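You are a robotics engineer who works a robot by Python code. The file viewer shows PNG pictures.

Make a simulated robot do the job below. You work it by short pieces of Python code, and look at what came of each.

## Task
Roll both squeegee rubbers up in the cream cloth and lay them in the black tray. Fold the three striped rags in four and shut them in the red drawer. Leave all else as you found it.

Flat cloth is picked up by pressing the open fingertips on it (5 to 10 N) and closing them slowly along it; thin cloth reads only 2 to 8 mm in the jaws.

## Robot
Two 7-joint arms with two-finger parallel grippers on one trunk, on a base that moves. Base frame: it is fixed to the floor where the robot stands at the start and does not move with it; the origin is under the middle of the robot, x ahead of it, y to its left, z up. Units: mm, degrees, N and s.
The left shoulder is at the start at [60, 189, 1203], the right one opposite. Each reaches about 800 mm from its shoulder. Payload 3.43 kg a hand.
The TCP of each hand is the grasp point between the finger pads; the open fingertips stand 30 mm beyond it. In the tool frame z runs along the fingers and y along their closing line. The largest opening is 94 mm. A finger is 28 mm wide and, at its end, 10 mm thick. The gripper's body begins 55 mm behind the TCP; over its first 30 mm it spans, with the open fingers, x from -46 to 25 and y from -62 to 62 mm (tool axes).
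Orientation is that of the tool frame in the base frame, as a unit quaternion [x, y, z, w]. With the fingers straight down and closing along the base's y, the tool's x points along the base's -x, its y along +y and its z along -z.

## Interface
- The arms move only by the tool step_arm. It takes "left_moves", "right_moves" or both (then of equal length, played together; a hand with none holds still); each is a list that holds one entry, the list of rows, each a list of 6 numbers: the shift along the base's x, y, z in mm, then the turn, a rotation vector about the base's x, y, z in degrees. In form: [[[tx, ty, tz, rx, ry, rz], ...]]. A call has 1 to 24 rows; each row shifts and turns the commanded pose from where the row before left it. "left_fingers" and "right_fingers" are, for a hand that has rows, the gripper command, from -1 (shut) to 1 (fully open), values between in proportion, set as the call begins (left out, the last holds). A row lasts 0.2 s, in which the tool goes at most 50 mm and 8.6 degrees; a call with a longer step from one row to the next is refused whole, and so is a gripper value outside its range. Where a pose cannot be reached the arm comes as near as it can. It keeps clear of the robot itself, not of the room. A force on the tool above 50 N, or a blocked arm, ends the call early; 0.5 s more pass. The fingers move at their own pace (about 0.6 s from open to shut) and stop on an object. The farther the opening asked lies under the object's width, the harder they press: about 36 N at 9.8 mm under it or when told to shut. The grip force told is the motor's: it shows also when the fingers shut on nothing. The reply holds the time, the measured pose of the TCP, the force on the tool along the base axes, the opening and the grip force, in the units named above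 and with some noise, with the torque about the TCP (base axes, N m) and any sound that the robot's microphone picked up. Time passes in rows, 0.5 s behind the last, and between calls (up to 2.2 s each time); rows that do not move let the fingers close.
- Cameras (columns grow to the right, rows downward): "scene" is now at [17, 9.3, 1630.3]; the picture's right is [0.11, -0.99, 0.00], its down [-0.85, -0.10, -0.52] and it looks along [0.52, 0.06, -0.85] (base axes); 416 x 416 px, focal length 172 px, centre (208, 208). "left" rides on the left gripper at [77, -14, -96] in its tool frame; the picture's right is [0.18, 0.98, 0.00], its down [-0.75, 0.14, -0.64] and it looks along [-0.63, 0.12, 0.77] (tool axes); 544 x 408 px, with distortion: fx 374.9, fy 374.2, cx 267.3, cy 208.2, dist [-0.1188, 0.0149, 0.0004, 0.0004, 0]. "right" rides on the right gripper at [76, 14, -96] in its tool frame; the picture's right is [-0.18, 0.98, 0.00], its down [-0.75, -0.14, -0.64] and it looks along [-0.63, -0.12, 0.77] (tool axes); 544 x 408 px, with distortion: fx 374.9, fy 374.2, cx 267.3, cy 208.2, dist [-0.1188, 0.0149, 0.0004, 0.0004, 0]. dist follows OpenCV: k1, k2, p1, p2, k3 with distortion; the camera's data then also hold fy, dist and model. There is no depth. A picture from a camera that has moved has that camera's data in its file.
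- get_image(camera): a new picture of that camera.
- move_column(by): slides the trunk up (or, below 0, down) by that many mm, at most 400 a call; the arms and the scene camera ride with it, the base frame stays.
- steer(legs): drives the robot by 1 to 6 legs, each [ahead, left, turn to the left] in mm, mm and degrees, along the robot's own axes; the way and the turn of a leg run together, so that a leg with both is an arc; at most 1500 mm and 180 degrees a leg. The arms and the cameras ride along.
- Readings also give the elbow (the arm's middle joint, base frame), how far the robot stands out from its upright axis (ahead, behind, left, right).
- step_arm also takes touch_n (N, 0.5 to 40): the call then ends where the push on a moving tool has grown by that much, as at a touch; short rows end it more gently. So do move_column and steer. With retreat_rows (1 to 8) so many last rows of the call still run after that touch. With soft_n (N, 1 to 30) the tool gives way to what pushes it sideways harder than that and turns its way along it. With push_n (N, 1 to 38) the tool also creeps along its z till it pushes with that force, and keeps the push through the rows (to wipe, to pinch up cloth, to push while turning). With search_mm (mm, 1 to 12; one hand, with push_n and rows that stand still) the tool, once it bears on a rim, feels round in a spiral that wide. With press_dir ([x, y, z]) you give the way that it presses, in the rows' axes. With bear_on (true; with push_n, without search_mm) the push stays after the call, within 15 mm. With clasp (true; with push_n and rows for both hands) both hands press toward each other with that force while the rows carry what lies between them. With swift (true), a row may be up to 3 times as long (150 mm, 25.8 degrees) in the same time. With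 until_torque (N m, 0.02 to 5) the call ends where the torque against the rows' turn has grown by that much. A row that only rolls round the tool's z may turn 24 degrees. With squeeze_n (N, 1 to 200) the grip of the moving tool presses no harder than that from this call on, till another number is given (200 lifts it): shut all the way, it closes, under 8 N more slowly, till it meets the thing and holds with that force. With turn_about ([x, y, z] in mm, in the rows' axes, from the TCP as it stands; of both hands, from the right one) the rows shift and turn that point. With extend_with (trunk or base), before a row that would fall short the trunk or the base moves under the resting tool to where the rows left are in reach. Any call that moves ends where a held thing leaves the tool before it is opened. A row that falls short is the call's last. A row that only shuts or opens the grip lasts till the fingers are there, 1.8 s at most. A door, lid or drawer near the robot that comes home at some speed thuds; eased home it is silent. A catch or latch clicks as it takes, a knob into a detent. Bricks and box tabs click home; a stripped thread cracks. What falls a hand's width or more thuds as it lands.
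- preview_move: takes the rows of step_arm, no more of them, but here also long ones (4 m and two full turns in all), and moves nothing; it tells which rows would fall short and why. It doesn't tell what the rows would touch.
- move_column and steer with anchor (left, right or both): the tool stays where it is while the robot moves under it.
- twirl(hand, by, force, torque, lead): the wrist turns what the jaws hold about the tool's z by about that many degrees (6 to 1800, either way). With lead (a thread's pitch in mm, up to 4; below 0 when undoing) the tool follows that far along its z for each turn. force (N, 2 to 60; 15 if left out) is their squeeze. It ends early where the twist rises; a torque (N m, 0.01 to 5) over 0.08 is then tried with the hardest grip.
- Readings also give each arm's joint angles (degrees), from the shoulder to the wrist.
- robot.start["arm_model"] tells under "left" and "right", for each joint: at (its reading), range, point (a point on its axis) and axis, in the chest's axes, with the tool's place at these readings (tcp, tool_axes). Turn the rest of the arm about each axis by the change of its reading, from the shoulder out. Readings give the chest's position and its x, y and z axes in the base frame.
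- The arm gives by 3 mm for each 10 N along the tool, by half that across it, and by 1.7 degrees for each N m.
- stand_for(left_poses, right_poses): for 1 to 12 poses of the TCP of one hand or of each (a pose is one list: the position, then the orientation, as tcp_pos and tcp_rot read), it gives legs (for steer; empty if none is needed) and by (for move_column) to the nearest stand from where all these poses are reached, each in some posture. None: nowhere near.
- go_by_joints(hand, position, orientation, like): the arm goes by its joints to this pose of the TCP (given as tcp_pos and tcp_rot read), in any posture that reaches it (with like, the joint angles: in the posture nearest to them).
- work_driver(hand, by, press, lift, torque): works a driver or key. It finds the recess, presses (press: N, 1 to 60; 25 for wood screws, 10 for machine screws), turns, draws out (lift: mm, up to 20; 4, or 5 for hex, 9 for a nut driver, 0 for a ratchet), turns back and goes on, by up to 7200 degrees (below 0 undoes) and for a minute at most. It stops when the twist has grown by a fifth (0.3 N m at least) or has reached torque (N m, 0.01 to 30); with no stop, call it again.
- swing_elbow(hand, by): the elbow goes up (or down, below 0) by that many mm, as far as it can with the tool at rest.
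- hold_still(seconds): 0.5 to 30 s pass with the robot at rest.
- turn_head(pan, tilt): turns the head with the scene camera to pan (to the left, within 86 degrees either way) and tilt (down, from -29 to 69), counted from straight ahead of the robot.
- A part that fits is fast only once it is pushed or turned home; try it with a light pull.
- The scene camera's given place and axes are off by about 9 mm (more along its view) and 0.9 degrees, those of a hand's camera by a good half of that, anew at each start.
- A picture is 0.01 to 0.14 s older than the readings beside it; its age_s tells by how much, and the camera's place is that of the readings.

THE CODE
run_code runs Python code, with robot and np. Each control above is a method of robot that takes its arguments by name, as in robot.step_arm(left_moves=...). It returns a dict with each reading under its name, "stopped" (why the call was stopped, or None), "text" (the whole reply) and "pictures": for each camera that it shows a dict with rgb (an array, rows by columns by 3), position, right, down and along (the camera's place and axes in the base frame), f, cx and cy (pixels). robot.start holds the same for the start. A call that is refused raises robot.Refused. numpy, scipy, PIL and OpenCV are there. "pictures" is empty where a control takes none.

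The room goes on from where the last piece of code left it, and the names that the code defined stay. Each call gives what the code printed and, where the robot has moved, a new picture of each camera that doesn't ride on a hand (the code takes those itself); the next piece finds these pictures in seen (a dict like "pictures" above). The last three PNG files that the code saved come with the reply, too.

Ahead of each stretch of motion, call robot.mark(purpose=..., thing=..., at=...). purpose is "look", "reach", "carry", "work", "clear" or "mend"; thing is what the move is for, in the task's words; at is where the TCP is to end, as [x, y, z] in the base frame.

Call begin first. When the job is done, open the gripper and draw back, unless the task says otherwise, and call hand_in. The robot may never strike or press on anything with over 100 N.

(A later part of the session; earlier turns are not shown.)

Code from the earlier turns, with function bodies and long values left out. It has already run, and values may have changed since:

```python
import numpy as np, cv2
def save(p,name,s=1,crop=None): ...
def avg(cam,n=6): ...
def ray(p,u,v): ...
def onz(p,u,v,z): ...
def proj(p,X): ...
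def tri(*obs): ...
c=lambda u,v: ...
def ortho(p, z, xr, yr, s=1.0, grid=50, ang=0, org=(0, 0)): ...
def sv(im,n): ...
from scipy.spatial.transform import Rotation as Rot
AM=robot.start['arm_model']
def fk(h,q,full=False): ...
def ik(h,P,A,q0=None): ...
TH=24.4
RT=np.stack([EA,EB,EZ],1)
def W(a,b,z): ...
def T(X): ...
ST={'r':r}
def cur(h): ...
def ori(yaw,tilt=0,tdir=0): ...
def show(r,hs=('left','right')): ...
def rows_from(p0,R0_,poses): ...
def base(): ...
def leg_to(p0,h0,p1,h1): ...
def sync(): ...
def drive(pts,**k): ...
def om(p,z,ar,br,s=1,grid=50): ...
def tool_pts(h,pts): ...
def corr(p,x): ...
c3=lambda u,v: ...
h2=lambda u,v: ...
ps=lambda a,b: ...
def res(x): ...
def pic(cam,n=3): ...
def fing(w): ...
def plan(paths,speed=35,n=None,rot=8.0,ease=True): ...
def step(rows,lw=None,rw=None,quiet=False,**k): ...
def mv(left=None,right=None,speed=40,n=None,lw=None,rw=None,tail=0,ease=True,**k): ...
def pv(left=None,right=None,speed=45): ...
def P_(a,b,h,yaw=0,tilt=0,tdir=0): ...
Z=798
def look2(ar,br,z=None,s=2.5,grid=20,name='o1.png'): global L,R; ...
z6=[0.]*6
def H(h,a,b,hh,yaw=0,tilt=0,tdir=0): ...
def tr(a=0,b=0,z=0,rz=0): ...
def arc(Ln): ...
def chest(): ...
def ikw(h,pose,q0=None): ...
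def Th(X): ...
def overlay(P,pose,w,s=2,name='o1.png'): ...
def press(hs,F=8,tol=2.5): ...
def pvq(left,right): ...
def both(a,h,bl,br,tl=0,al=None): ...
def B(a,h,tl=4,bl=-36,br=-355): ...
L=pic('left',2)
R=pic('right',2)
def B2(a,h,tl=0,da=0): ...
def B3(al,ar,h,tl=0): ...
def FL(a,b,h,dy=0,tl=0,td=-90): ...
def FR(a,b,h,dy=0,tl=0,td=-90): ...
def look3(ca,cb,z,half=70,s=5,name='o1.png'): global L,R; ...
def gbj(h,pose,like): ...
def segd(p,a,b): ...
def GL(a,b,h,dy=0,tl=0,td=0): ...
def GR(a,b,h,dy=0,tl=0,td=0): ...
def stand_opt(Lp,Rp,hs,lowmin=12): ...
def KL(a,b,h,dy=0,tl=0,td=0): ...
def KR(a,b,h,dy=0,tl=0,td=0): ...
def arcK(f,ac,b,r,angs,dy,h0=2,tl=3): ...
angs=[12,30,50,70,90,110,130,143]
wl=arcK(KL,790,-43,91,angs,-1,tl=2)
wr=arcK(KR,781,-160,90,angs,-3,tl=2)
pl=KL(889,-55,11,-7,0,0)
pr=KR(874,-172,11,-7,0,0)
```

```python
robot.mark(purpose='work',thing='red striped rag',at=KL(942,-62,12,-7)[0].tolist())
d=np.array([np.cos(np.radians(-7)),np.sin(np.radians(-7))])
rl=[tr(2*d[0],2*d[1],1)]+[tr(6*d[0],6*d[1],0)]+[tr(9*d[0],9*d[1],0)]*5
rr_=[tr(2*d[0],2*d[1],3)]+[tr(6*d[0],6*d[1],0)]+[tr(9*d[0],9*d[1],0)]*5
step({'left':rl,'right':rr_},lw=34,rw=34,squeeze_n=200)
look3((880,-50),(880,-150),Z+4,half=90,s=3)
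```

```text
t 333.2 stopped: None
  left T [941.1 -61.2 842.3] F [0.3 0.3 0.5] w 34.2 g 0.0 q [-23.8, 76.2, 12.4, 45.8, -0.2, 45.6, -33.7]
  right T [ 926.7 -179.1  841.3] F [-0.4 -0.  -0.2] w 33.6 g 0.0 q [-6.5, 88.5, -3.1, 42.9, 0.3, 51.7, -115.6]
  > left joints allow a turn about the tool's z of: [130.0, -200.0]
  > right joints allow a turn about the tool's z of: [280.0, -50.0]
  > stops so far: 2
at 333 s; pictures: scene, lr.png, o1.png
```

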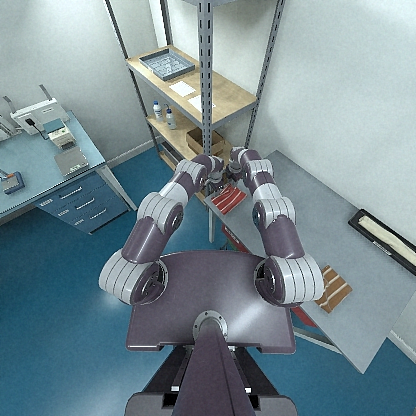

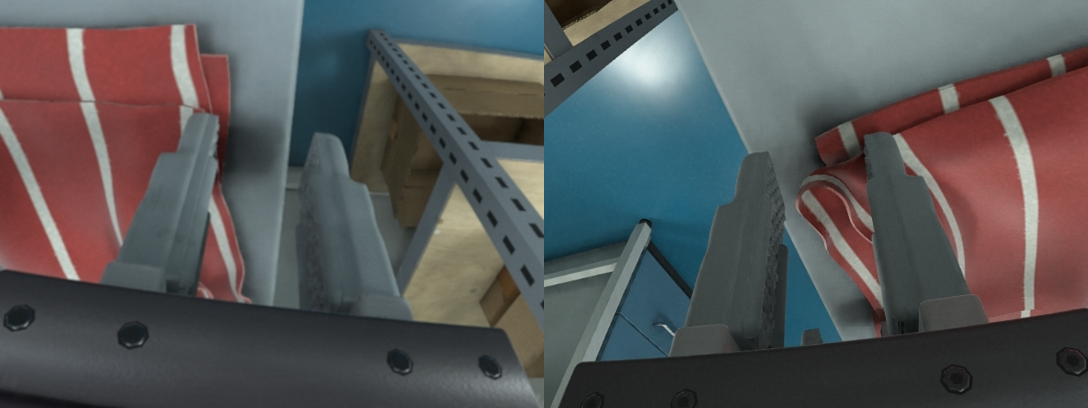

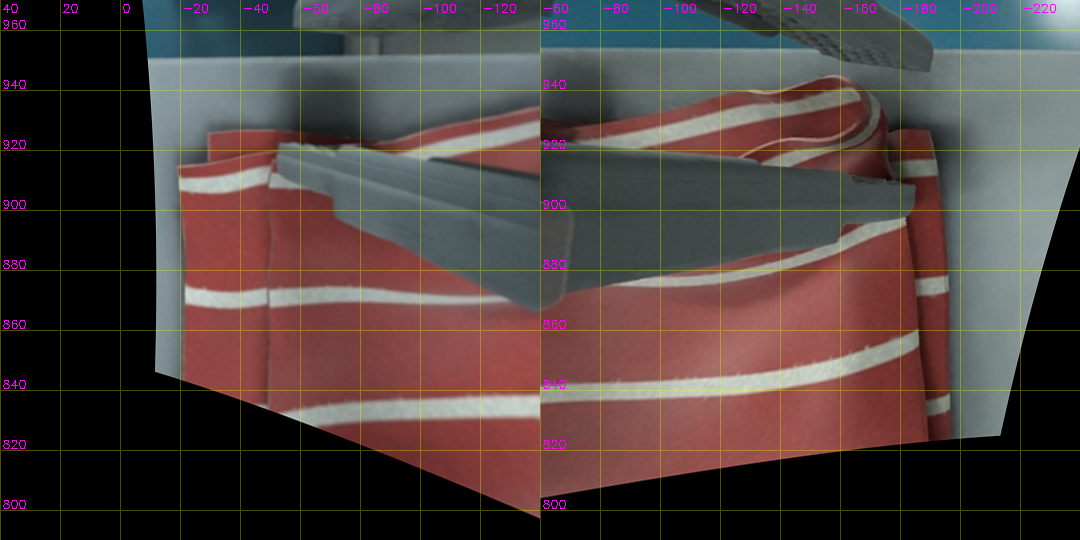

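```python
pl=KL(915,-50,85,-7); pr=KR(895,-172,85,-7)
robot.mark(purpose='clear',thing='red striped rag',at=pl[0].tolist())
mv(left=[KL(946,-61,22,-7),KL(940,-58,55,-7),pl],right=[KR(938,-180,22,-7),KR(930,-178,55,-7),pr],speed=22)
look2((760,970),(-220,20),Z+5,s=2.3)
print(chest()[0], ST['r']['text'])
```

```text
t 334.9 stopped: None
  left T [915.6 -50.5 915.9] F [0.6 0.3 0.2] w 34.2 g 0.0 q [-25.6, 58.4, 17.7, 60.2, 0.4, 43.4, -32.3]
  right T [ 894.7 -171.3  913.3] F [-0.2 -0.4 -0.3] w 33.4 g 0.0 q [-5.4, 67.2, 3.1, 65.3, -0.2, 44.2, -116.8]
  > left joints allow a turn about the tool's z of: [140.0, -200.0]
  > right joints allow a turn about the tool's z of: [290.0, -50.0]
  > stops so far: 2
[ 562.2  816.1 1206.3] t: 334.9
left_tcp_pos: [1055.7, 651.9, 915.9]
left_tcp_rot: [0.591, 0.807, -0.003, 0.001]
left_force: [0.4, 0.5, 0.2]
left_moment: [-0.06, 0.06, 0.0]
left_width: 34.2
left_grip_force: 0.0
left_joint angles: [-25.6, 58.4, 17.7, 60.2, 0.4, 43.4, -32.3]
left_elbow: [892.2, 791.9, 1293.9]
right_tcp_pos: [1086.6, 533.2, 913.3]
right_tcp_rot: [0.807, -0.591, 0.001, 0.0]
right_force: [0.0, -0.4, -0.3]
right_moment: [0.05, 0.0, 0.0]
right_width: 33.4
right_grip_force: 0.0
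right_joint angles: [-5.4, 67.2, 3.1, 65.3, -0.2, 44.2, -116.8]
right_elbow: [872.1, 569.9, 1288.9]
left joints allow a turn about the tool's z of: [140.0, -200.0]
right joints allow a turn about the tool's z of: [290.0, -50.0]
trunk travel left (down, up): [-778.0, 212.0]
robot x, y, heading: [563.4, 819.8, -14.9]
stands out: [640.0, 250.0, 280.0, 260.0]
chest position: [562.2, 816.1, 1206.3]
chest axes: [[0.9666, -0.2562, -0.0026], [0.2562, 0.9666, 0.0006], [0.0024, -0.0013, 1.0]]
head pan, tilt: [0.0, 62.0]
stops so far: 2
at 335 s; pictures: scene, lr.png, o1.png
```

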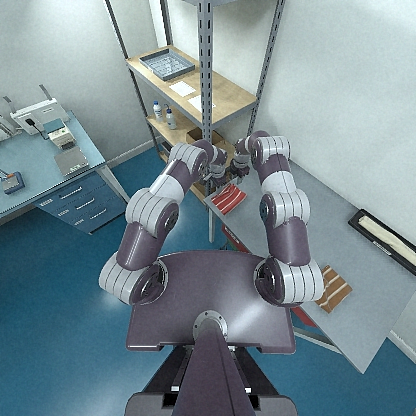

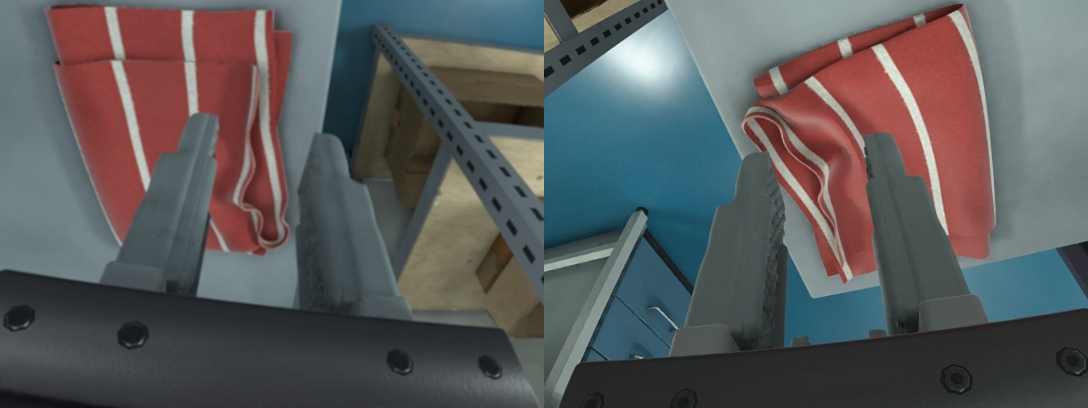

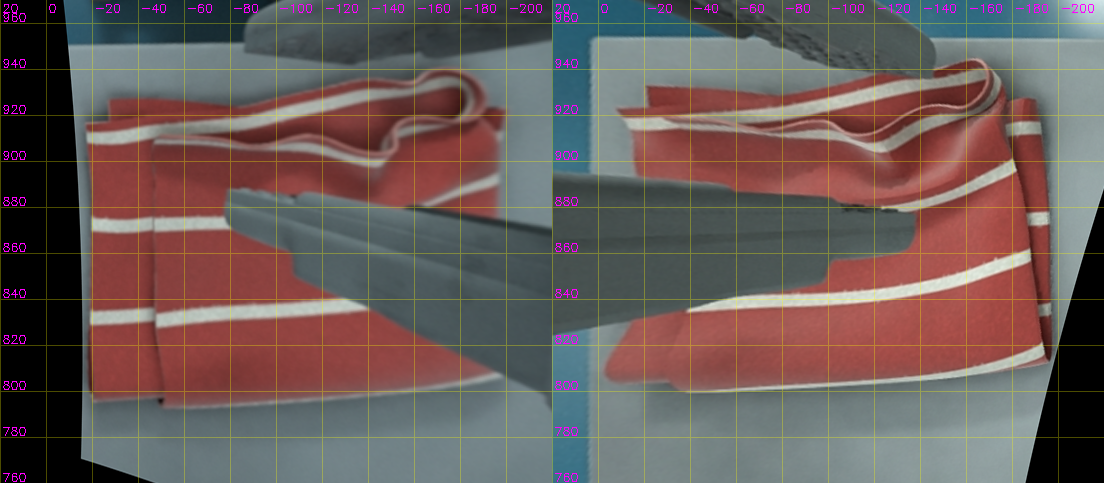

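```python
def crop(p,x0,y0,x1,y1,k=4):
    im=cv2.resize(p['rgb'][y0:y1,x0:x1],None,fx=k,fy=k,interpolation=cv2.INTER_CUBIC).copy()
    for x in range((x0//20+1)*20,x1,20):
        cv2.line(im,(int((x-x0+.5)*k),0),(int((x-x0+.5)*k),8),(255,255,0),1); cv2.putText(im,str(x),(int((x-x0)*k)-10,20),0,0.35,(255,255,0),1)
    for y in range((y0//20+1)*20,y1,20):
        cv2.line(im,(0,int((y-y0+.5)*k)),(8,int((y-y0+.5)*k)),(255,255,0),1); cv2.putText(im,str(y),(10,int((y-y0)*k)+4),0,0.35,(255,255,0),1)
    return im
sv(np.hstack([crop(L,180,0,320,280,3),crop(R,180,30,360,310,3)]),'c.png')
for name,(ul,vl),(ur,vr) in [('top corner',(257,66),(298,255)),('kink',(236,196),(278,195)),('loop',(272,246),(212,108)),('2nd corner',(273,10),(302,281))]:
    X,e=tri((L,ul,vl),(R,ur,vr)); print(name,Th(X),e)
m=robot.start['arm_model']; print(m['left'])
```

```text
top corner [912.3 -46.    9.4] [2.3, 2.3]
kink [ 905.1 -120.5   30.4] [3.7, 3.7]
loop [ 928.4 -177.5   15.5] [0.5, 0.5]
2nd corner [917.7 -16.4  10. ] [1.2, 1.2]
{'at': [8.4, 17.05, 22.0, 115.94, -0.01, 24.88, -7.97], 'range': [[-129.0, 129.0], [-18.0, 155.0], [-26.0, 95.0], [2.0, 147.0], [-164.0, 164.0], [-115.0, 55.0], [-172.0, 172.0]], 'point': [[58.5, 188.3, -99.4], [58.3, 188.2, 0.6], [104.1, 194.9, 152.4], [229.6, 213.4, 254.1], [297.0, 223.4, 190.4], [374.1, 234.8, 23.8], [374.4, 234.9, -46.2]], 'axis': [[-0.0014, -0.0005, 1.0], [-0.1461, 0.9893, 0.0003], [-0.1461, 0.9893, 0.0003], [-0.1461, 0.9893, 0.0003], [-0.4196, -0.0622, 0.9056], [-0.1459, 0.9893, 0.0004], [-0.0037, -0.0009, 1.0]], 'slides': [False, False, False, False, False, False, False], 'tcp': [374.9, 235.0, -181.2], 'tool_axes': [[-1.0, -0.0074, -0.0038], [-0.0074, 1.0, 0.0009], [0.0037, 0.0009, -1.0]]}
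at 335 s; pictures: c.png
```

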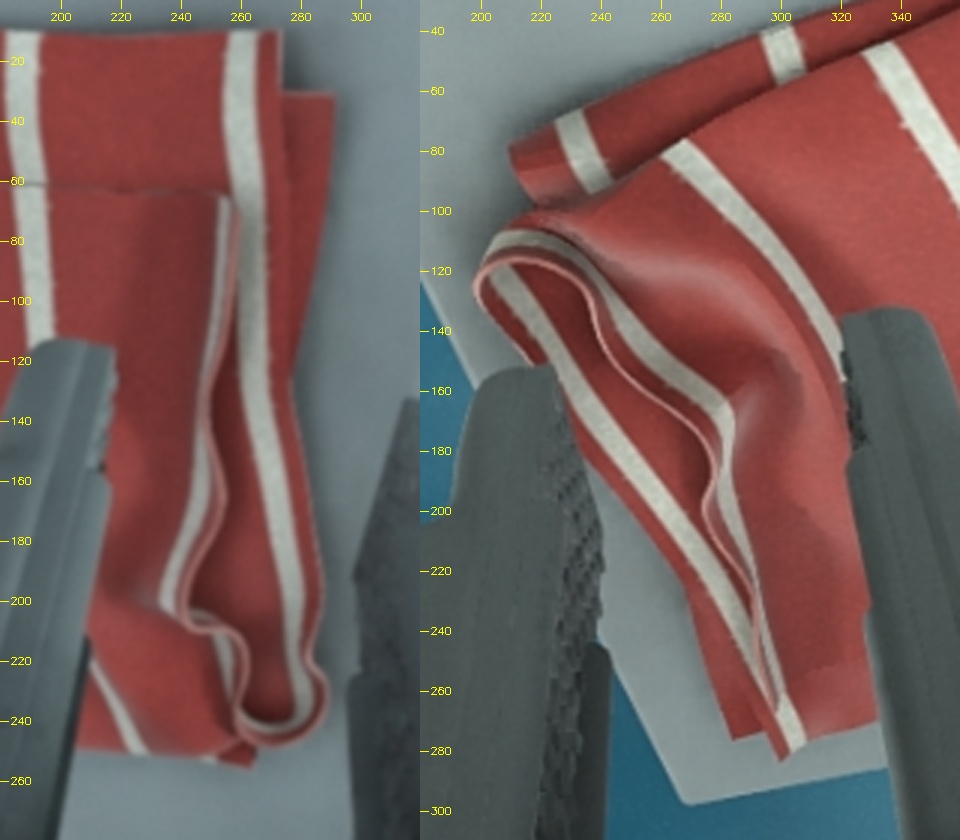

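```python
def B(ahead,left):
    p,h=base(); t=T(p); hd=np.radians(h-TH)
    return t[0]+ahead*np.cos(hd)-left*np.sin(hd), t[1]+ahead*np.sin(hd)+left*np.cos(hd)
hd=base()[1]-TH
aL,bL=B(490,270); print(aL,bL,hd)
s0=np.array([915,-50,85.]); s1=np.array([aL,bL,130.])
fr=[0.3,0.55,0.8,1.0]
wl=[H('left',*(s0+(s1-s0)*f),-97+(hd+97)*f) for f in fr]
wr=[KR(870,-133,48,-3),KR(871,-130,15,-2),KR(895,-130,9,-1),KR(916,-131,5,0)]
pv(left=wl,right=wr)
robot.mark(purpose='work',thing='red striped rag',at=wr[-1][0].tolist())
mv(left=wl,right=wr,speed=36,rw=3,tail=1)
R=pic('right',2); sv(np.hstack([cv2.resize(R['rgb'],None,fx=1.2,fy=1.2)[:483],om(R,Z+5,(760,970),(-220,20),2.3,20)[:483]]),'o1.png')
```

```text
1086.861132849821 204.39515080549293 -39.3
9 every row is in reach
t 337.9 stopped: None
  left T [1086.4  205.1  960.6] F [0.3 0.3 0.2] w 34.2 g 0.0 q [10.9, 37.8, 26.5, 81.0, -0.3, 34.7, -10.8]
  right T [ 915.9 -131.5  833. ] F [0.  0.3 1.3] w 3.0 g 0.0 q [-10.3, 79.2, 3.6, 56.4, -0.3, 41.0, -118.5]
  > left joints allow a turn about the tool's z of: [160.0, -180.0]
  > right joints allow a turn about the tool's z of: [290.0, -50.0]
  > stops so far: 2
at 338 s; pictures: scene, o1.png
```

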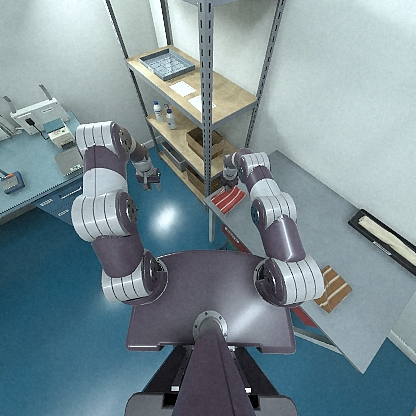

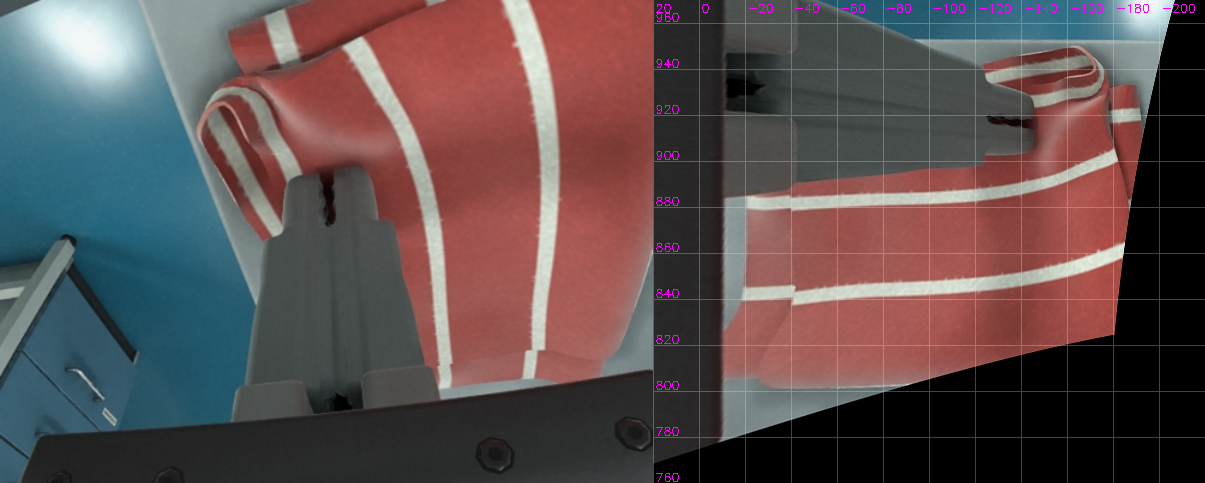

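```python
aR,bR=B(470,-150); print(aR,bR)
pr=H('right',aR,bR,120,70)
robot.mark(purpose='clear',thing='red striped rag',at=pr[0].tolist())
mv(right=[KR(919,-131,24,0),KR(890,-125,75,-5),pr],speed=40,rw=50)
R=pic('right',2); S=pic('scene',3)
sv(np.hstack([cv2.resize(R['rgb'],None,fx=1.2,fy=1.2)[:483],om(R,Z+5,(760,970),(-220,20),2.3,20)[:483]]),'o1.png')
sv(crop(S,190,160,290,260,7),'c.png')
```

```text
805.3643621517198 -107.95011982708871
t 339.6 stopped: None
  right T [ 804.7 -108.7  947.7] F [-0.5 -0.6 -0.4] w 49.9 g 0.1 q [-5.4, 42.1, 15.5, 95.7, 0.6, 26.3, -104.7]
  > right joints allow a turn about the tool's z of: [270.0, -60.0]
  > stops so far: 2
at 340 s; pictures: scene, o1.png, c.png
```

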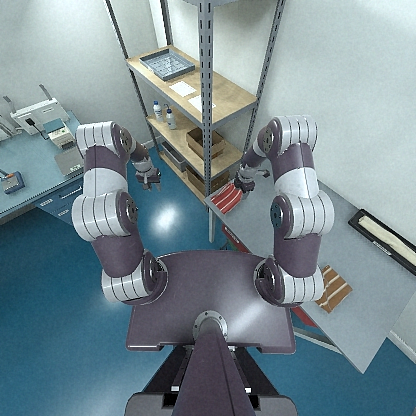

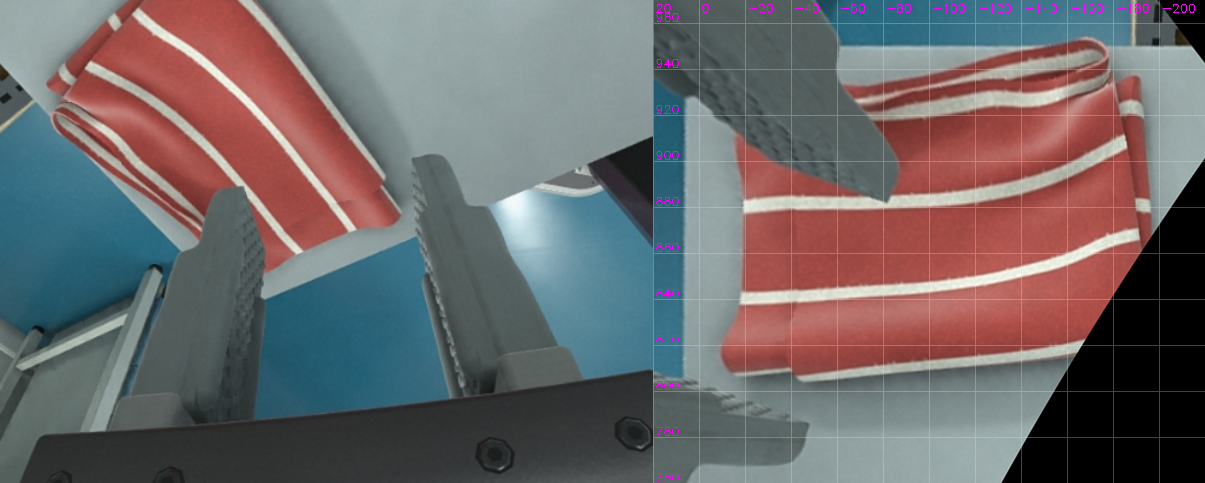

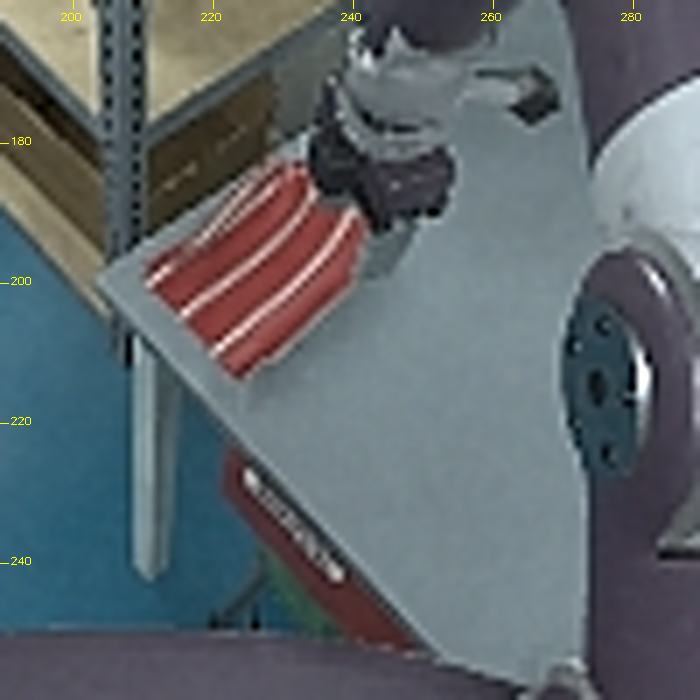

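```python
def ik_at(h,pose,a0,b0,hd=-90,zc=1206,q0=None):
    c=W(a0,b0,zc); A=Rot.from_euler('z',TH+hd,degrees=True).as_matrix()
    return ik(h,A.T@(pose[0]-c),A.T@pose[1].as_matrix(),q0)
def joints_xyz(h,q):
    m=AM[h]; pts=[np.array(p,float) for p in m['point']]+[np.array(m['tcp'],float)]; ax=[np.array(a,float) for a in m['axis']]
    for i in range(7):
        Rr=Rot.from_rotvec(ax[i]*np.radians(q[i]-m['at'][i]))
        for j in range(i+1,8): pts[j]=pts[i]+Rr.apply(pts[j]-pts[i])
        for j in range(i+1,7): ax[j]=Rr.apply(ax[j])
    return np.array(pts)
for a0,b0 in [(530,640),(600,640),(679,640)]:
  for tl in (45,60):
    q=[0,70,20,90,0,-45,90]
    print('stand',a0,b0,'tilt',tl)
    for bt in (20,110,200,290):
        q,e=ik_at('right',H('right',490,bt,712-Z,0,tl,-90),a0,b0,q0=q); J=joints_xyz('right',q)
        print('  ',bt,q,round(e,1),'J3',J[2],'elbow',J[3],'wrist',J[5])
def pl_(p): return p[0].tolist()+p[1].as_quat().tolist()
print(robot.stand_for(right_poses=[pl_(H('right',490,bt,712-Z,0,60,-90)) for bt in (20,150,290)])['text'])
```

```text
stand 530 640 tilt 45
   20 [-19.5  87.8  48.7   2.  112.  -12.7 172. ] 25.3 J3 [ 207.8 -136.4    6.6] elbow [ 287.3 -108.3 -132.3] wrist [ 480.9  -39.5 -311.6]
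   110 [-22.2  66.4  77.9   2.  114.8 -11.3 172. ] 53.1 J3 [ 192.8 -134.4   64.1] elbow [ 252.9 -109.9  -84.9] wrist [ 418.9  -42.  -290.3]
   200 [-27.3  54.7  95.    2.  119.5 -12.7 172. ] 77.0 J3 [ 173.2 -130.    92.3] elbow [ 218.1 -106.9  -62.1] wrist [ 359.5  -33.8 -283.5]
   290 [-36.7  53.   95.    9.5 128.3 -18.5 172. ] 113.0 J3 [ 159.8 -113.7   96.1] elbow [203.9 -80.9 -56.8] wrist [ 312.9    0.4 -293.2]
stand 530 640 tilt 60
   20 [-20.3 101.6  31.8   2.  109.7 -15.1 172. ] 74.4 J3 [ 204.2 -135.5  -31.3] elbow [ 290.4 -103.7 -165.2] wrist [ 492.1  -29.1 -332.9]
   110 [-22.   68.8  74.9   2.  112.3 -11.  172. ] 104.5 J3 [ 195.4 -134.    58.1] elbow [ 257.1 -109.1  -90.2] wrist [ 425.4  -41.  -293.6]
   200 [-26.8  54.3  95.    2.  116.8 -11.9 172. ] 127.8 J3 [ 173.1 -131.3   93.3] elbow [ 219.2 -108.   -60.8] wrist [ 362.6  -35.3 -281. ]
   290 [-38.6  57.7  95.    2.  125.8 -22.4 172. ] 158.8 J3 [ 162.9 -105.8   85.5] elbow [196.1 -79.4 -71.4] wrist [ 311.3   12.7 -300.8]
stand 600 640 tilt 45
   20 [-10.3  82.1  57.1   2.  105.5  -5.9 172. ] 27.5 J3 [ 212.9 -161.3   22.4] elbow [ 289.4 -147.4 -120.4] wrist [ 482.9 -112.  -309.2]
   110 [-11.6  61.7  85.    2.  107.   -4.7 172. ] 54.0 J3 [ 195.1 -161.3   75.9] elbow [ 252.4 -149.6  -75.7] wrist [ 419.5 -115.1 -288.4]
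   200 [-15.5  57.1  95.    2.  110.6  -7.2 172. ] 83.2 J3 [ 186.6 -153.8   86.7] elbow [ 228.9 -142.1  -69.7] wrist [ 373.1 -102.  -297.7]
   290 [-19.2  43.7  95.   27.  115.   -5.8 172. ] 123.0 J3 [ 161.8 -153.4  115.2] elbow [ 236.3 -127.5  -26.9] wrist [ 331.4  -94.3 -280.2]
stand 600 640 tilt 60
   20 [ -9.8  88.4  49.4   2.  104.   -4.7 172. ] 78.0 J3 [ 214.6 -162.5    5. ] elbow [ 294.7 -148.7 -135.8] wrist [ 493.1 -114.4 -319.6]
   110 [-10.7  63.2  82.9   2.  105.4  -3.  172. ] 105.7 J3 [ 197.4 -163.    72.1] elbow [ 256.4 -151.8  -78.8] wrist [ 426.1 -119.5 -289.8]
   200 [-14.2  56.7  95.    2.  108.4  -5.1 172. ] 131.9 J3 [ 186.7 -156.8   87.8] elbow [ 230.5 -145.7  -68.3] wrist [ 377.2 -108.4 -295.1]
   290 [-24.7  61.4  95.    2.  116.9 -15.3 172. ] 170.7 J3 [ 184.8 -131.3   76.6] elbow [ 214.  -117.9  -82.7] wrist [ 334.1  -62.6 -321.2]
stand 679 640 tilt 45
   20 [  1.4  79.5  65.2   2.  164.   11.3 104.7] 8.1 J3 [ 214.3 -193.2   29.6] elbow [ 278.1 -194.7 -119.8] wrist [ 456.2 -198.8 -326.3]
   110 [  3.3  63.6  92.4   2.  164.   22.7 102.4] 14.3 J3 [ 200.2 -197.6   71. ] elbow [ 233.3 -199.5  -88. ] wrist [ 367.  -207.  -325.6]
   200 [  7.5  53.4  95.   30.8 164.   44.   96.1] 21.9 J3 [ 184.6 -206.1   95.1] elbow [ 237.9 -213.1  -58.2] wrist [ 276.5 -217.9 -328.1]
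   290 [ 11.7  50.8  95.   49.1 164.   55.   90. ] 27.8 J3 [ 178.7 -214.4  100.8] elbow [ 238.2 -226.7  -49.9] wrist [ 203.1 -219.1 -320.2]
stand 679 640 tilt 60
   20 [  3.9  88.4  62.1   2.  164.   32.4 101.5] 19.3 J3 [ 216.6 -200.1    4.9] elbow [ 264.5 -203.3 -150.3] wrist [ 419.9 -213.5 -374.2]
   110 [  6.2  76.   86.9   2.  164.   44.8  98.2] 22.3 J3 [ 211.4 -206.    39. ] elbow [ 225.1 -207.4 -122.9] wrist [ 328.8 -218.3 -374.9]
   200 [  8.8  68.4  95.   15.5 164.   55.   94. ] 29.9 J3 [ 204.1 -212.    59. ] elbow [ 216.3 -213.8 -103. ] wrist [ 256.1 -219.7 -372.7]
   290 [ 11.4  58.   95.   38.5 164.   55.   90.1] 68.2 J3 [ 190.2 -216.1   84.6] elbow [ 230.8 -224.2  -72.5] wrist [ 211.5 -220.  -344.5]
legs: [[-225.0, 225.0, 0.0]]
by: 0.0
at 340 s; pictures: scene
```

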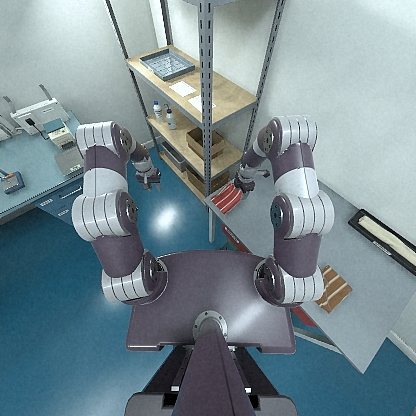

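```python
for a0,b0 in [(530,640),(600,640),(679,640)]:
  for tl in (45,60):
    q=[0,70,20,90,0,-45,-90]
    print('stand',a0,b0,'tilt',tl)
    for bt in (20,110,200,290):
        q,e=ik_at('right',H('right',490,bt,712-Z,0,tl,-90),a0,b0,q0=q); J=joints_xyz('right',q)
        print('  ',bt,q,round(e,1),'J3',J[2],'elbow',J[3],'wrist',J[5])
```

```text
stand 530 640 tilt 45
   20 [ -20.7   96.1    5.2   60.9   31.2  -28.8 -103. ] 0.0 J3 [ 206.  -133.7  -16.2] elbow [345.4 -81.1 -81. ] wrist [ 453.9  -40.1 -327.8]
   110 [-26.1  86.4  16.   77.8  26.  -45.1 -89.9] 0.0 J3 [ 200.6 -119.8   10.5] elbow [333.3 -55.  -57.3] wrist [ 363.8  -40.1 -327.8]
   200 [-34.7  82.5  24.4  88.3  28.4 -57.9 -79.9] 0.0 J3 [187.6 -99.8  21.3] elbow [304.3 -18.9 -57.7] wrist [ 273.8  -40.1 -327.8]
   290 [-50.   82.2  31.   94.4  36.5 -65.4 -67. ] 0.0 J3 [159.3 -69.   22.2] elbow [244.4  32.4 -72. ] wrist [ 183.8  -40.1 -327.8]
stand 530 640 tilt 60
   20 [-22.6 102.5   7.8  56.4  26.7 -47.8 -96.9] 0.0 J3 [ 201.3 -129.8  -33.9] elbow [ 327.7  -77.1 -121.3] wrist [ 416.5  -40.1 -376.5]
   110 [-29.1  94.4  18.2  71.6  28.1 -63.6 -87.8] 0.0 J3 [ 196.5 -112.4  -11.5] elbow [ 313.1  -47.5 -104.2] wrist [ 326.5  -40.1 -376.5]
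   200 [-40.   91.8  25.9  80.4  35.3 -74.3 -78. ] 0.0 J3 [179.8 -87.4  -4.3] elbow [ 275.3   -7.4 -108.6] wrist [ 236.5  -40.1 -376.5]
   290 [-59.6  92.2  31.4  84.9  50.1 -76.6 -65. ] 0.0 J3 [138.7 -52.7  -5.6] elbow [ 196.1   44.8 -122.2] wrist [ 146.5  -40.1 -376.5]
stand 600 640 tilt 45
   20 [-11.3  92.5   9.5  64.7  15.2 -31.9 -95. ] 0.0 J3 [ 213.8 -158.2   -6.3] elbow [ 359.1 -129.1  -72.8] wrist [ 453.9 -110.1 -327.8]
   110 [-14.5  84.2  19.9  80.7  13.5 -49.6 -88.4] 0.0 J3 [ 211.1 -149.8   16.7] elbow [ 352.1 -113.2  -55.4] wrist [ 363.8 -110.1 -327.8]
   200 [-20.2  81.4  28.9  90.8  15.6 -65.  -82.2] 0.0 J3 [ 205.5 -135.2   24.4] elbow [334.2 -87.9 -62.8] wrist [ 273.8 -110.1 -327.8]
   290 [-32.3  82.7  37.   96.   22.8 -77.  -71.3] 0.0 J3 [ 191.3 -105.2   20.7] elbow [293.4 -40.6 -88. ] wrist [ 183.8 -110.1 -327.8]
stand 600 640 tilt 60
   20 [-12.5  99.3  11.6  60.6  13.8 -51.7 -92.3] 0.0 J3 [ 211.2 -155.6  -25.2] elbow [ 344.  -126.2 -114.1] wrist [ 416.5 -110.1 -376.5]
   110 [-16.5  92.6  22.   74.7  15.3 -68.8 -87.2] 0.0 J3 [ 210.3 -144.4   -6.6] elbow [ 335.1 -107.6 -104. ] wrist [ 326.5 -110.1 -376.5]
   200 [-24.   91.3  30.5  82.7  20.8 -82.7 -80.2] 0.0 J3 [ 203.2 -124.8   -3. ] elbow [ 310.   -77.3 -115.9] wrist [ 236.5 -110.1 -376.5]
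   290 [-42.1  93.7  37.6  86.1  35.5 -89.5 -66. ] 0.0 J3 [175.8 -83.3  -9.7] elbow [ 247.6  -18.6 -140.3] wrist [ 146.5 -110.1 -376.5]
stand 679 640 tilt 45
   20 [ -0.   91.2  11.   66.1   0.1 -33.3 -90.1] 0.0 J3 [ 217.  -189.3   -2.8] elbow [ 364.9 -189.3  -70.1] wrist [ 453.8 -189.1 -327.8]
   110 [ -0.   83.4  21.5  81.8   0.  -51.6 -90. ] 0.0 J3 [ 215.9 -189.3   18.8] elbow [ 360.6 -189.2  -55.2] wrist [ 363.8 -189.1 -327.8]
   200 [ -0.   81.1  30.8  91.7   0.  -68.4 -90. ] 0.0 J3 [ 215.1 -189.3   25.2] elbow [ 349.7 -189.2  -65.9] wrist [ 273.8 -189.1 -327.8]
   290 [ -0.1  83.5  39.8  96.4   0.1 -84.7 -90. ] 0.0 J3 [ 216.  -189.2   18.5] elbow [ 329.8 -189.   -97.5] wrist [ 183.8 -189.1 -327.8]
stand 679 640 tilt 60
   20 [ -0.   98.2  13.1  62.2   0.  -53.4 -90. ] 0.0 J3 [ 215.4 -189.3  -22.1] elbow [ 350.9 -189.2 -111.8] wrist [ 416.5 -189.1 -376.5]
   110 [ -0.   92.   23.5  75.8   0.  -71.3 -90. ] 0.0 J3 [ 216.9 -189.3   -5. ] elbow [ 345.4 -189.2 -104.5] wrist [ 326.5 -189.1 -376.5]
   200 [ -0.   91.4  32.5  83.5   0.  -87.3 -90. ] 0.0 J3 [ 217.  -189.3   -3.2] elbow [ 329.7 -189.1 -120.2] wrist [ 236.5 -189.1 -376.5]
   290 [  -0.1   95.4   40.5   86.2    0.1 -102.1  -90. ] 0.0 J3 [ 216.3 -189.1  -14.5] elbow [ 302.1 -188.9 -152.5] wrist [ 146.5 -189.1 -376.5]
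at 340 s; pictures: none, as the robot has not moved
```

```python
robot.mark(purpose='reach',thing='red drawer handle',at=W(490,35,720).tolist())
drive([(560,640,-90)])
L=pic('left',3); R=pic('right',3); S=pic('scene',3)
sv(np.hstack([L['rgb'],R['rgb']]),'lr.png'); sv(cv2.resize(S['rgb'],None,fx=2.4,fy=2.4,interpolation=cv2.INTER_CUBIC),'s.png')
```

```text
t 342.7 stopped: None
  left T [825.5 144.2 960.5] F [ 0.5 -0.2  0.6] w 34.2 g 0.0 q [10.8, 37.9, 26.5, 80.9, -0.3, 34.7, -10.8]
  right T [405.6 166.4 948.2] F [-0.4  0.2 -0.2] w 49.9 g 0.1 q [-5.5, 42.1, 15.5, 95.7, 0.5, 26.4, -104.0]
  > stops so far: 2
base [555.7 635.9   0. ] -90.0
at 343 s; pictures: scene, lr.png, s.png
```

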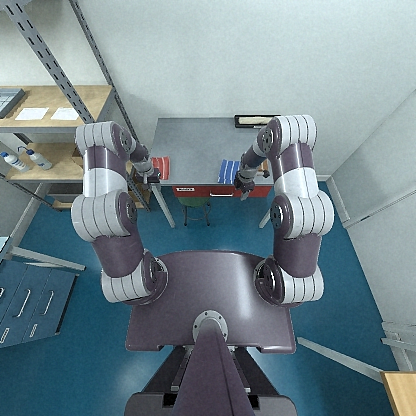

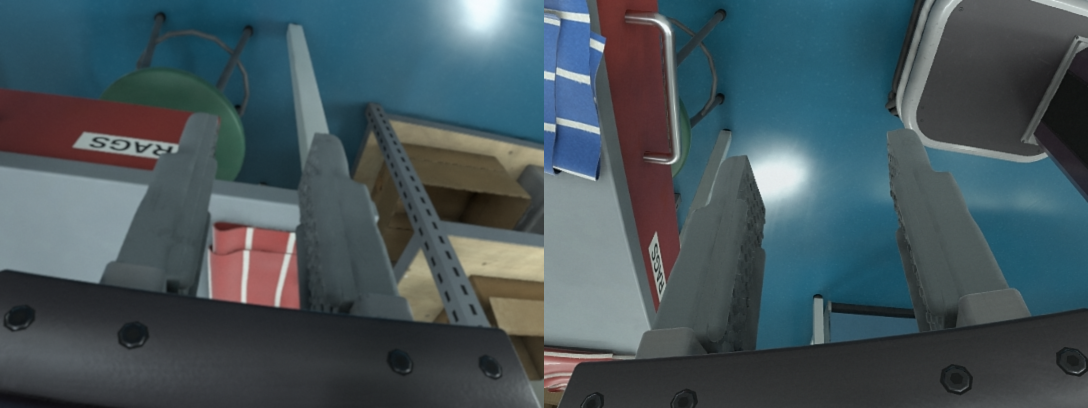

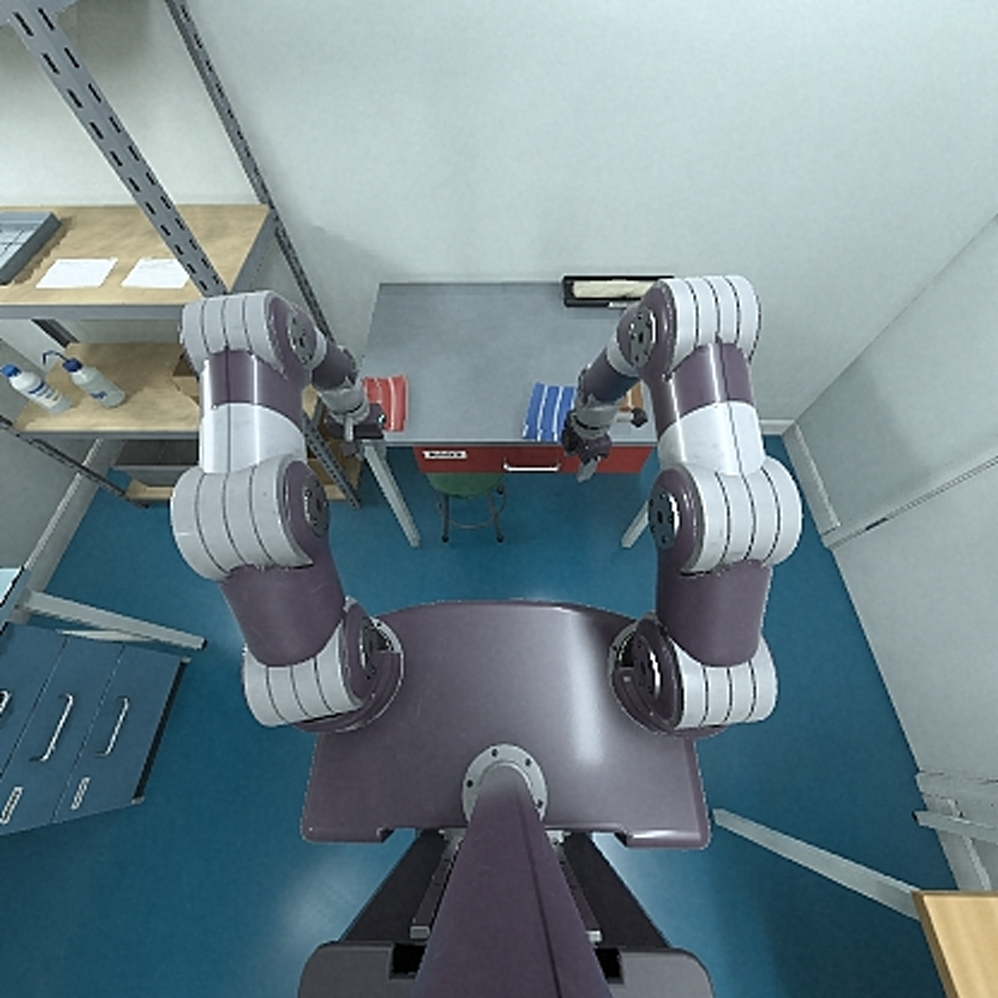

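```python
sv(crop(R,20,0,200,200,4),'c.png'); sv(crop(S,160,170,280,235,8),'c2.png')
for uv in [(160,16),(250,30),(296,26)]: print('L floor',T(onz(L,*uv,5)))
for uv in [(178,13),(177,97),(182,131)]: print('R floor',T(onz(R,*uv,5)))
print(T(R['position']),T(L['position']),T(S['position']))
```

```text
L floor [568.9 -47.2   5. ]
L floor [809.1 -45.5   5. ]
L floor [927.4 -13.4   5. ]
R floor [560.1 -52.5   5. ]
R floor [794.3 -52.6   5. ]
R floor [904.8 -37.    5. ]
[ 326.5  150.3 1037. ] [ 814.   217.7 1054.4] [ 557.9  629.7 1634. ]
at 343 s; pictures: c.png, c2.png
```

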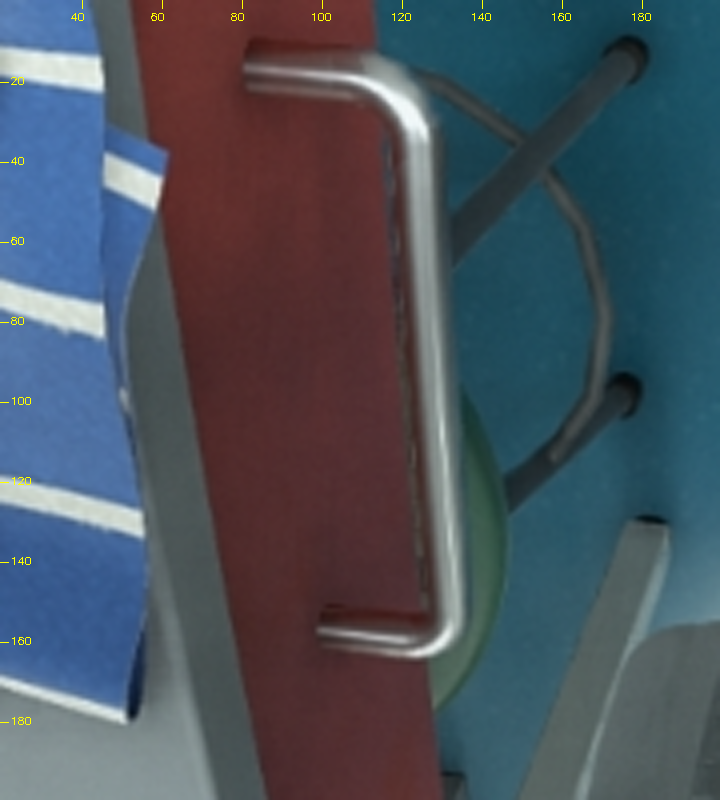

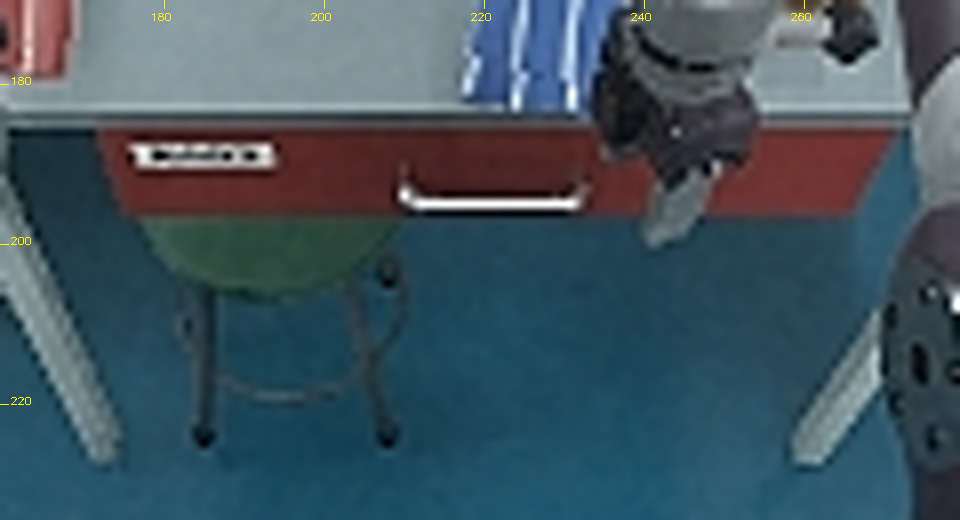

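```python
sv(np.hstack([crop(L,50,90,170,190,5),crop(R,80,215,180,315,5)]),'c.png')
for nm,r_,s_ in [('foot1',(81,17),(232.7,190.7)),('foot2',(99,157),(210,190.7)),('bar1',(125,18),(232.3,195)),('bar2',(132,159),(210,195))]:
    X,e=tri((R,*r_),(S,*s_)); print(nm,T(X),e)
```

```text
foot1 [409.9   7.3 709.7] [3.5, 3.5]
foot2 [555.2   2.7 702.1] [2.6, 2.6]
bar1 [411.7  38.4 700.7] [0.4, 0.4]
bar2 [555.   36.6 700.6] [1.1, 1.1]
at 343 s; pictures: c.png
```

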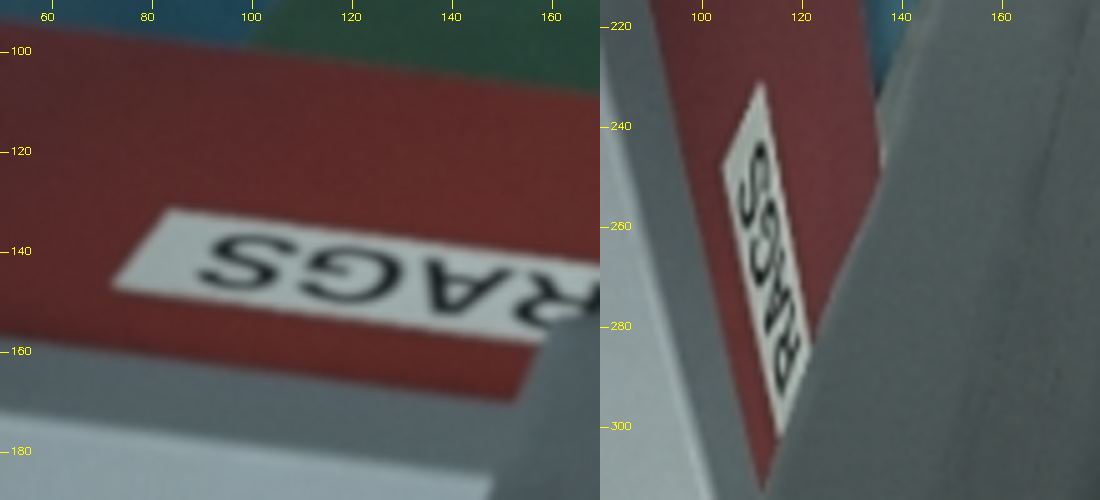

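```python
for nm,l_,r_ in [('lab top',(72,147.5),(104,247.5)),('lab bot',(83,131.5),(112,231))]:
    X,e=tri((L,*l_),(R,*r_)); print(nm,T(X),e)
def onb(p,u,v,b):
    o,d=ray(p,u,v); o_=T(o); d_=RT.T@d; return o_+d_*(b-o_[1])/d_[1]
for b in (0,3,6):
    print(b,'foot1',onb(R,81,17,b),'foot2',onb(R,99,157,b),'bottomR',onb(R,118,60,b),'bottomL',onb(L,100,99.5,b),'topvisL',onb(L,100,163.5,b))
for z in (695,700,705,710): print(z,T(onz(R,125,18,z)),T(onz(R,132,159,z)))
print('table edge',T(onz(L,100,179,Z)),T(onz(R,72,190,Z)))
print('front ends',onb(S,171.3,185.5,3),onb(S,175,196.3,3),onb(S,271.5,185.5,3),onb(S,266,196.3,3))
pre=H('right',483,95,703+32-Z,0,60,-90)
q1,e=ikw('right',pre,[-20,92,14,76,22,-60,-90]); print(q1,e)
q0=np.array(ST['r']['right_joint angles']); c,A=chest()
for f in np.linspace(0,1,7):
    P,Am=fk('right',q0+(q1-q0)*f); print(T(c+A@(P+Am@[0,0,30.])), RT.T@(A@Am[:,2]))
```

```text
lab top [654.7   4.5 742.5] [1.4, 1.4]
lab bot [654.7   5.8 713.8] [0.5, 0.5]
0 foot1 [414.    0.  701.1] foot2 [556.8   0.  702.1] bottomR [479.8   0.  616.9] bottomL [640.8   0.  626.1] topvisL [688.3   0.  758.6]
3 foot1 [412.2   3.  707.8] foot2 [552.2   3.  708.8] bottomR [476.8   3.  625.3] bottomL [643.2   3.  632. ] topvisL [690.    3.  762.7]
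6 foot1 [410.5   6.  714.5] foot2 [547.6   6.  715.5] bottomR [473.7   6.  633.7] bottomL [645.5   6.  637.9] topvisL [691.7   6.  766.8]
695 [412.9  36.9 695. ] [559.6  33.6 695. ]
700 [411.7  38.5 700. ] [556.2  35.3 700. ]
705 [410.4  40.2 705. ] [552.7  37.  705. ]
710 [409.1  41.8 710. ] [549.3  38.7 710. ]
table edge [703.4  12.6 798. ] [526.6  15.3 798. ]
front ends [795.7   3.  756.5] [795.1   3.  629.7] [173.1   3.  754.7] [170.6   3.  628.3]
[-22.7  90.5  16.7  79.4  21.1 -66.2 -87.3] 1.3641574627274476e-05
[405.3 168.  919. ] [ 0. -0. -1.]
[433.6 131.5 870.4] [ 0.  -0.2 -1. ]
[456.5 103.7 828.1] [ 0.1 -0.3 -0.9]
[472.9  85.6 792.7] [ 0.1 -0.5 -0.9]
[482.3  77.8 765. ] [ 0.  -0.6 -0.8]
[485.3  80.9 745.6] [ 0.  -0.8 -0.6]
[483.  95. 735.] [-0.  -0.9 -0.5]
at 343 s; pictures: none, as the robot has not moved
```

```python
R0=R
robot.mark(purpose='reach',thing='red drawer handle',at=pre[0].tolist())
gbj('right',pre,q1.tolist())
R=pic('right',3); L=pic('left',2)
im=R['rgb'].copy()
for a in (411,483,555):
    u,v=proj(R,W(a,37.5,704)); cv2.circle(im,(int(u),int(v)),3,(0,255,0),1)
for a in (411,555):
    u,v=proj(R,W(a,4.5,704)); cv2.circle(im,(int(u),int(v)),3,(255,255,0),1)
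sv(cv2.resize(im,None,fx=2,fy=2,interpolation=cv2.INTER_CUBIC),'r.png'); sv(L['rgb'],'l.png')
```

```text
t 344.9 stopped: None
  right T [482.4 121.9 749.6] F [-1.3  2.8  0.5] w 49.9 g 0.1 q [-22.8, 86.8, 23.8, 75.5, 21.3, -65.9, -87.5]
  > stops so far: 2
Traceback (most recent call last):
  File "code114", line 7, in <module>
    u,v=proj(R,W(a,37.5,704)); cv2.circle(im,(int(u),int(v)),3,(0,255,0),1)
    ^^^
ValueError: not enough values to unpack (expected 2, got 1)
at 345 s; pictures: scene
```

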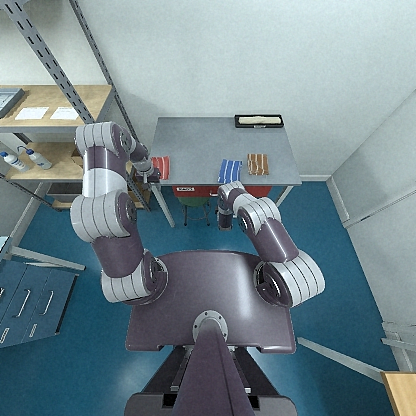

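```python
def pj(p,X): return np.array(proj(p,X)).reshape(-1)[:2]
im=R['rgb'].copy()
for a in (411,483,555):
    u,v=pj(R,W(a,37.5,704)); cv2.circle(im,(int(u),int(v)),3,(0,255,0),1); print(u,v)
for a in (411,555):
    u,v=pj(R,W(a,4.5,704)); cv2.circle(im,(int(u),int(v)),3,(255,255,0),1); print(u,v)
sv(cv2.resize(im,None,fx=2,fy=2,interpolation=cv2.INTER_CUBIC),'r.png')
```

```text
241.81077204480124 -49.820342533156236
271.85136026205555 103.86621731045703
291.69556057102227 208.4611551600187
212.46365292184888 -46.06874654973112
266.4150704001195 185.84888658532893
at 345 s; pictures: r.png
```

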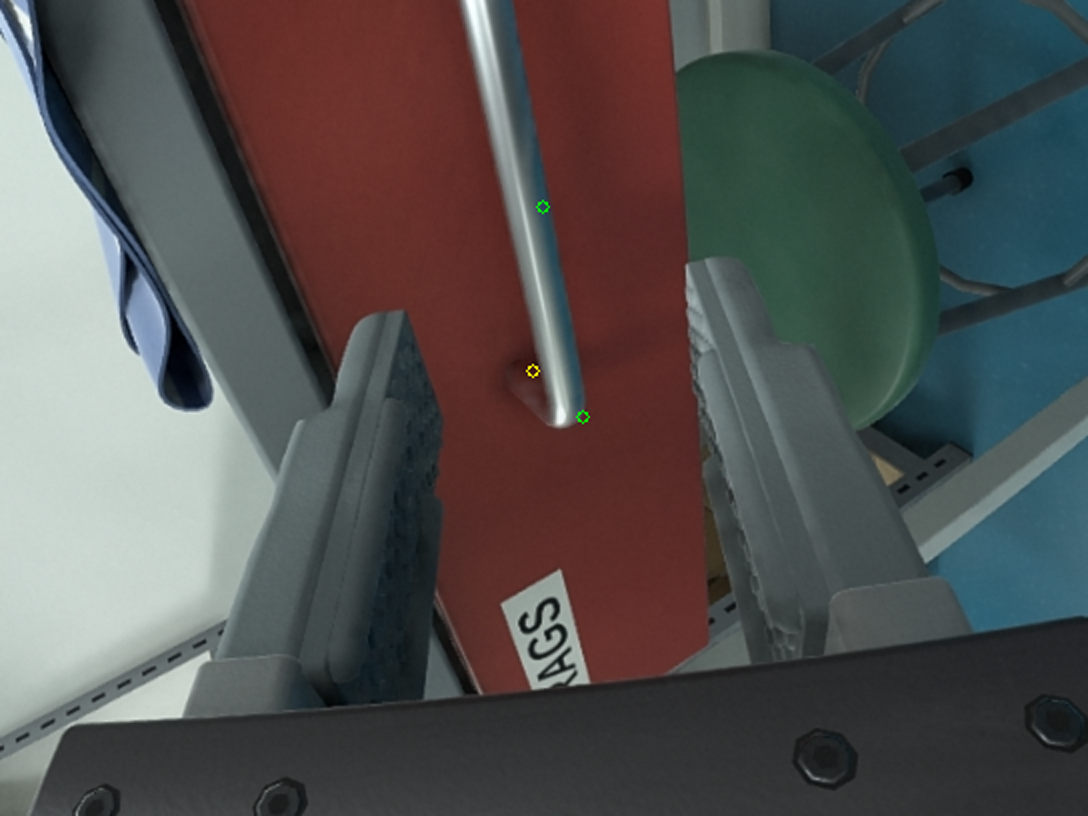

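```python
X,e=tri((R0,132,159),(R,283.5,211)); print(T(X),e)
X,e=tri((R0,99,157),(R,259,187)); print(T(X),e)
X,e=tri((R0,104,247.5),(R,250.5,302)); print('label',T(X),e)
# bar as a line along a: intersect the two planes
def plane(p,uv1,uv2):
    o,d1=ray(p,*uv1); _,d2=ray(p,*uv2); n=np.cross(d1,d2); n/=np.linalg.norm(n); return n,n@o
n1,c1=plane(R0,(125.5,40),(131.5,145)); n2,c2=plane(R,(243.5,0),(281.5,190))
for a in (440,483,530):
    ea=RT@np.array([1,0,0.]); X=np.linalg.solve(np.array([n1,n2,ea]),[c1,c2,ea@W(a,0,0)]); print(T(X))
print('bottom edge',onb(R,340,100,4),'top edge',onb(R,120,70,4))
```

```text
[550.1  39.6 710.8] [1.3, 1.3]
[552.9   3.4 709. ] [0.8, 0.8]
label [654.5   6.7 742.6] [1.0, 1.0]
[440.   40.9 709.6]
[483.   40.1 709.4]
[530.   39.3 709.3]
bottom edge [516.    4.  635.1] top edge [449.5   4.  766.2]
at 345 s; pictures: none, as the robot has not moved
```

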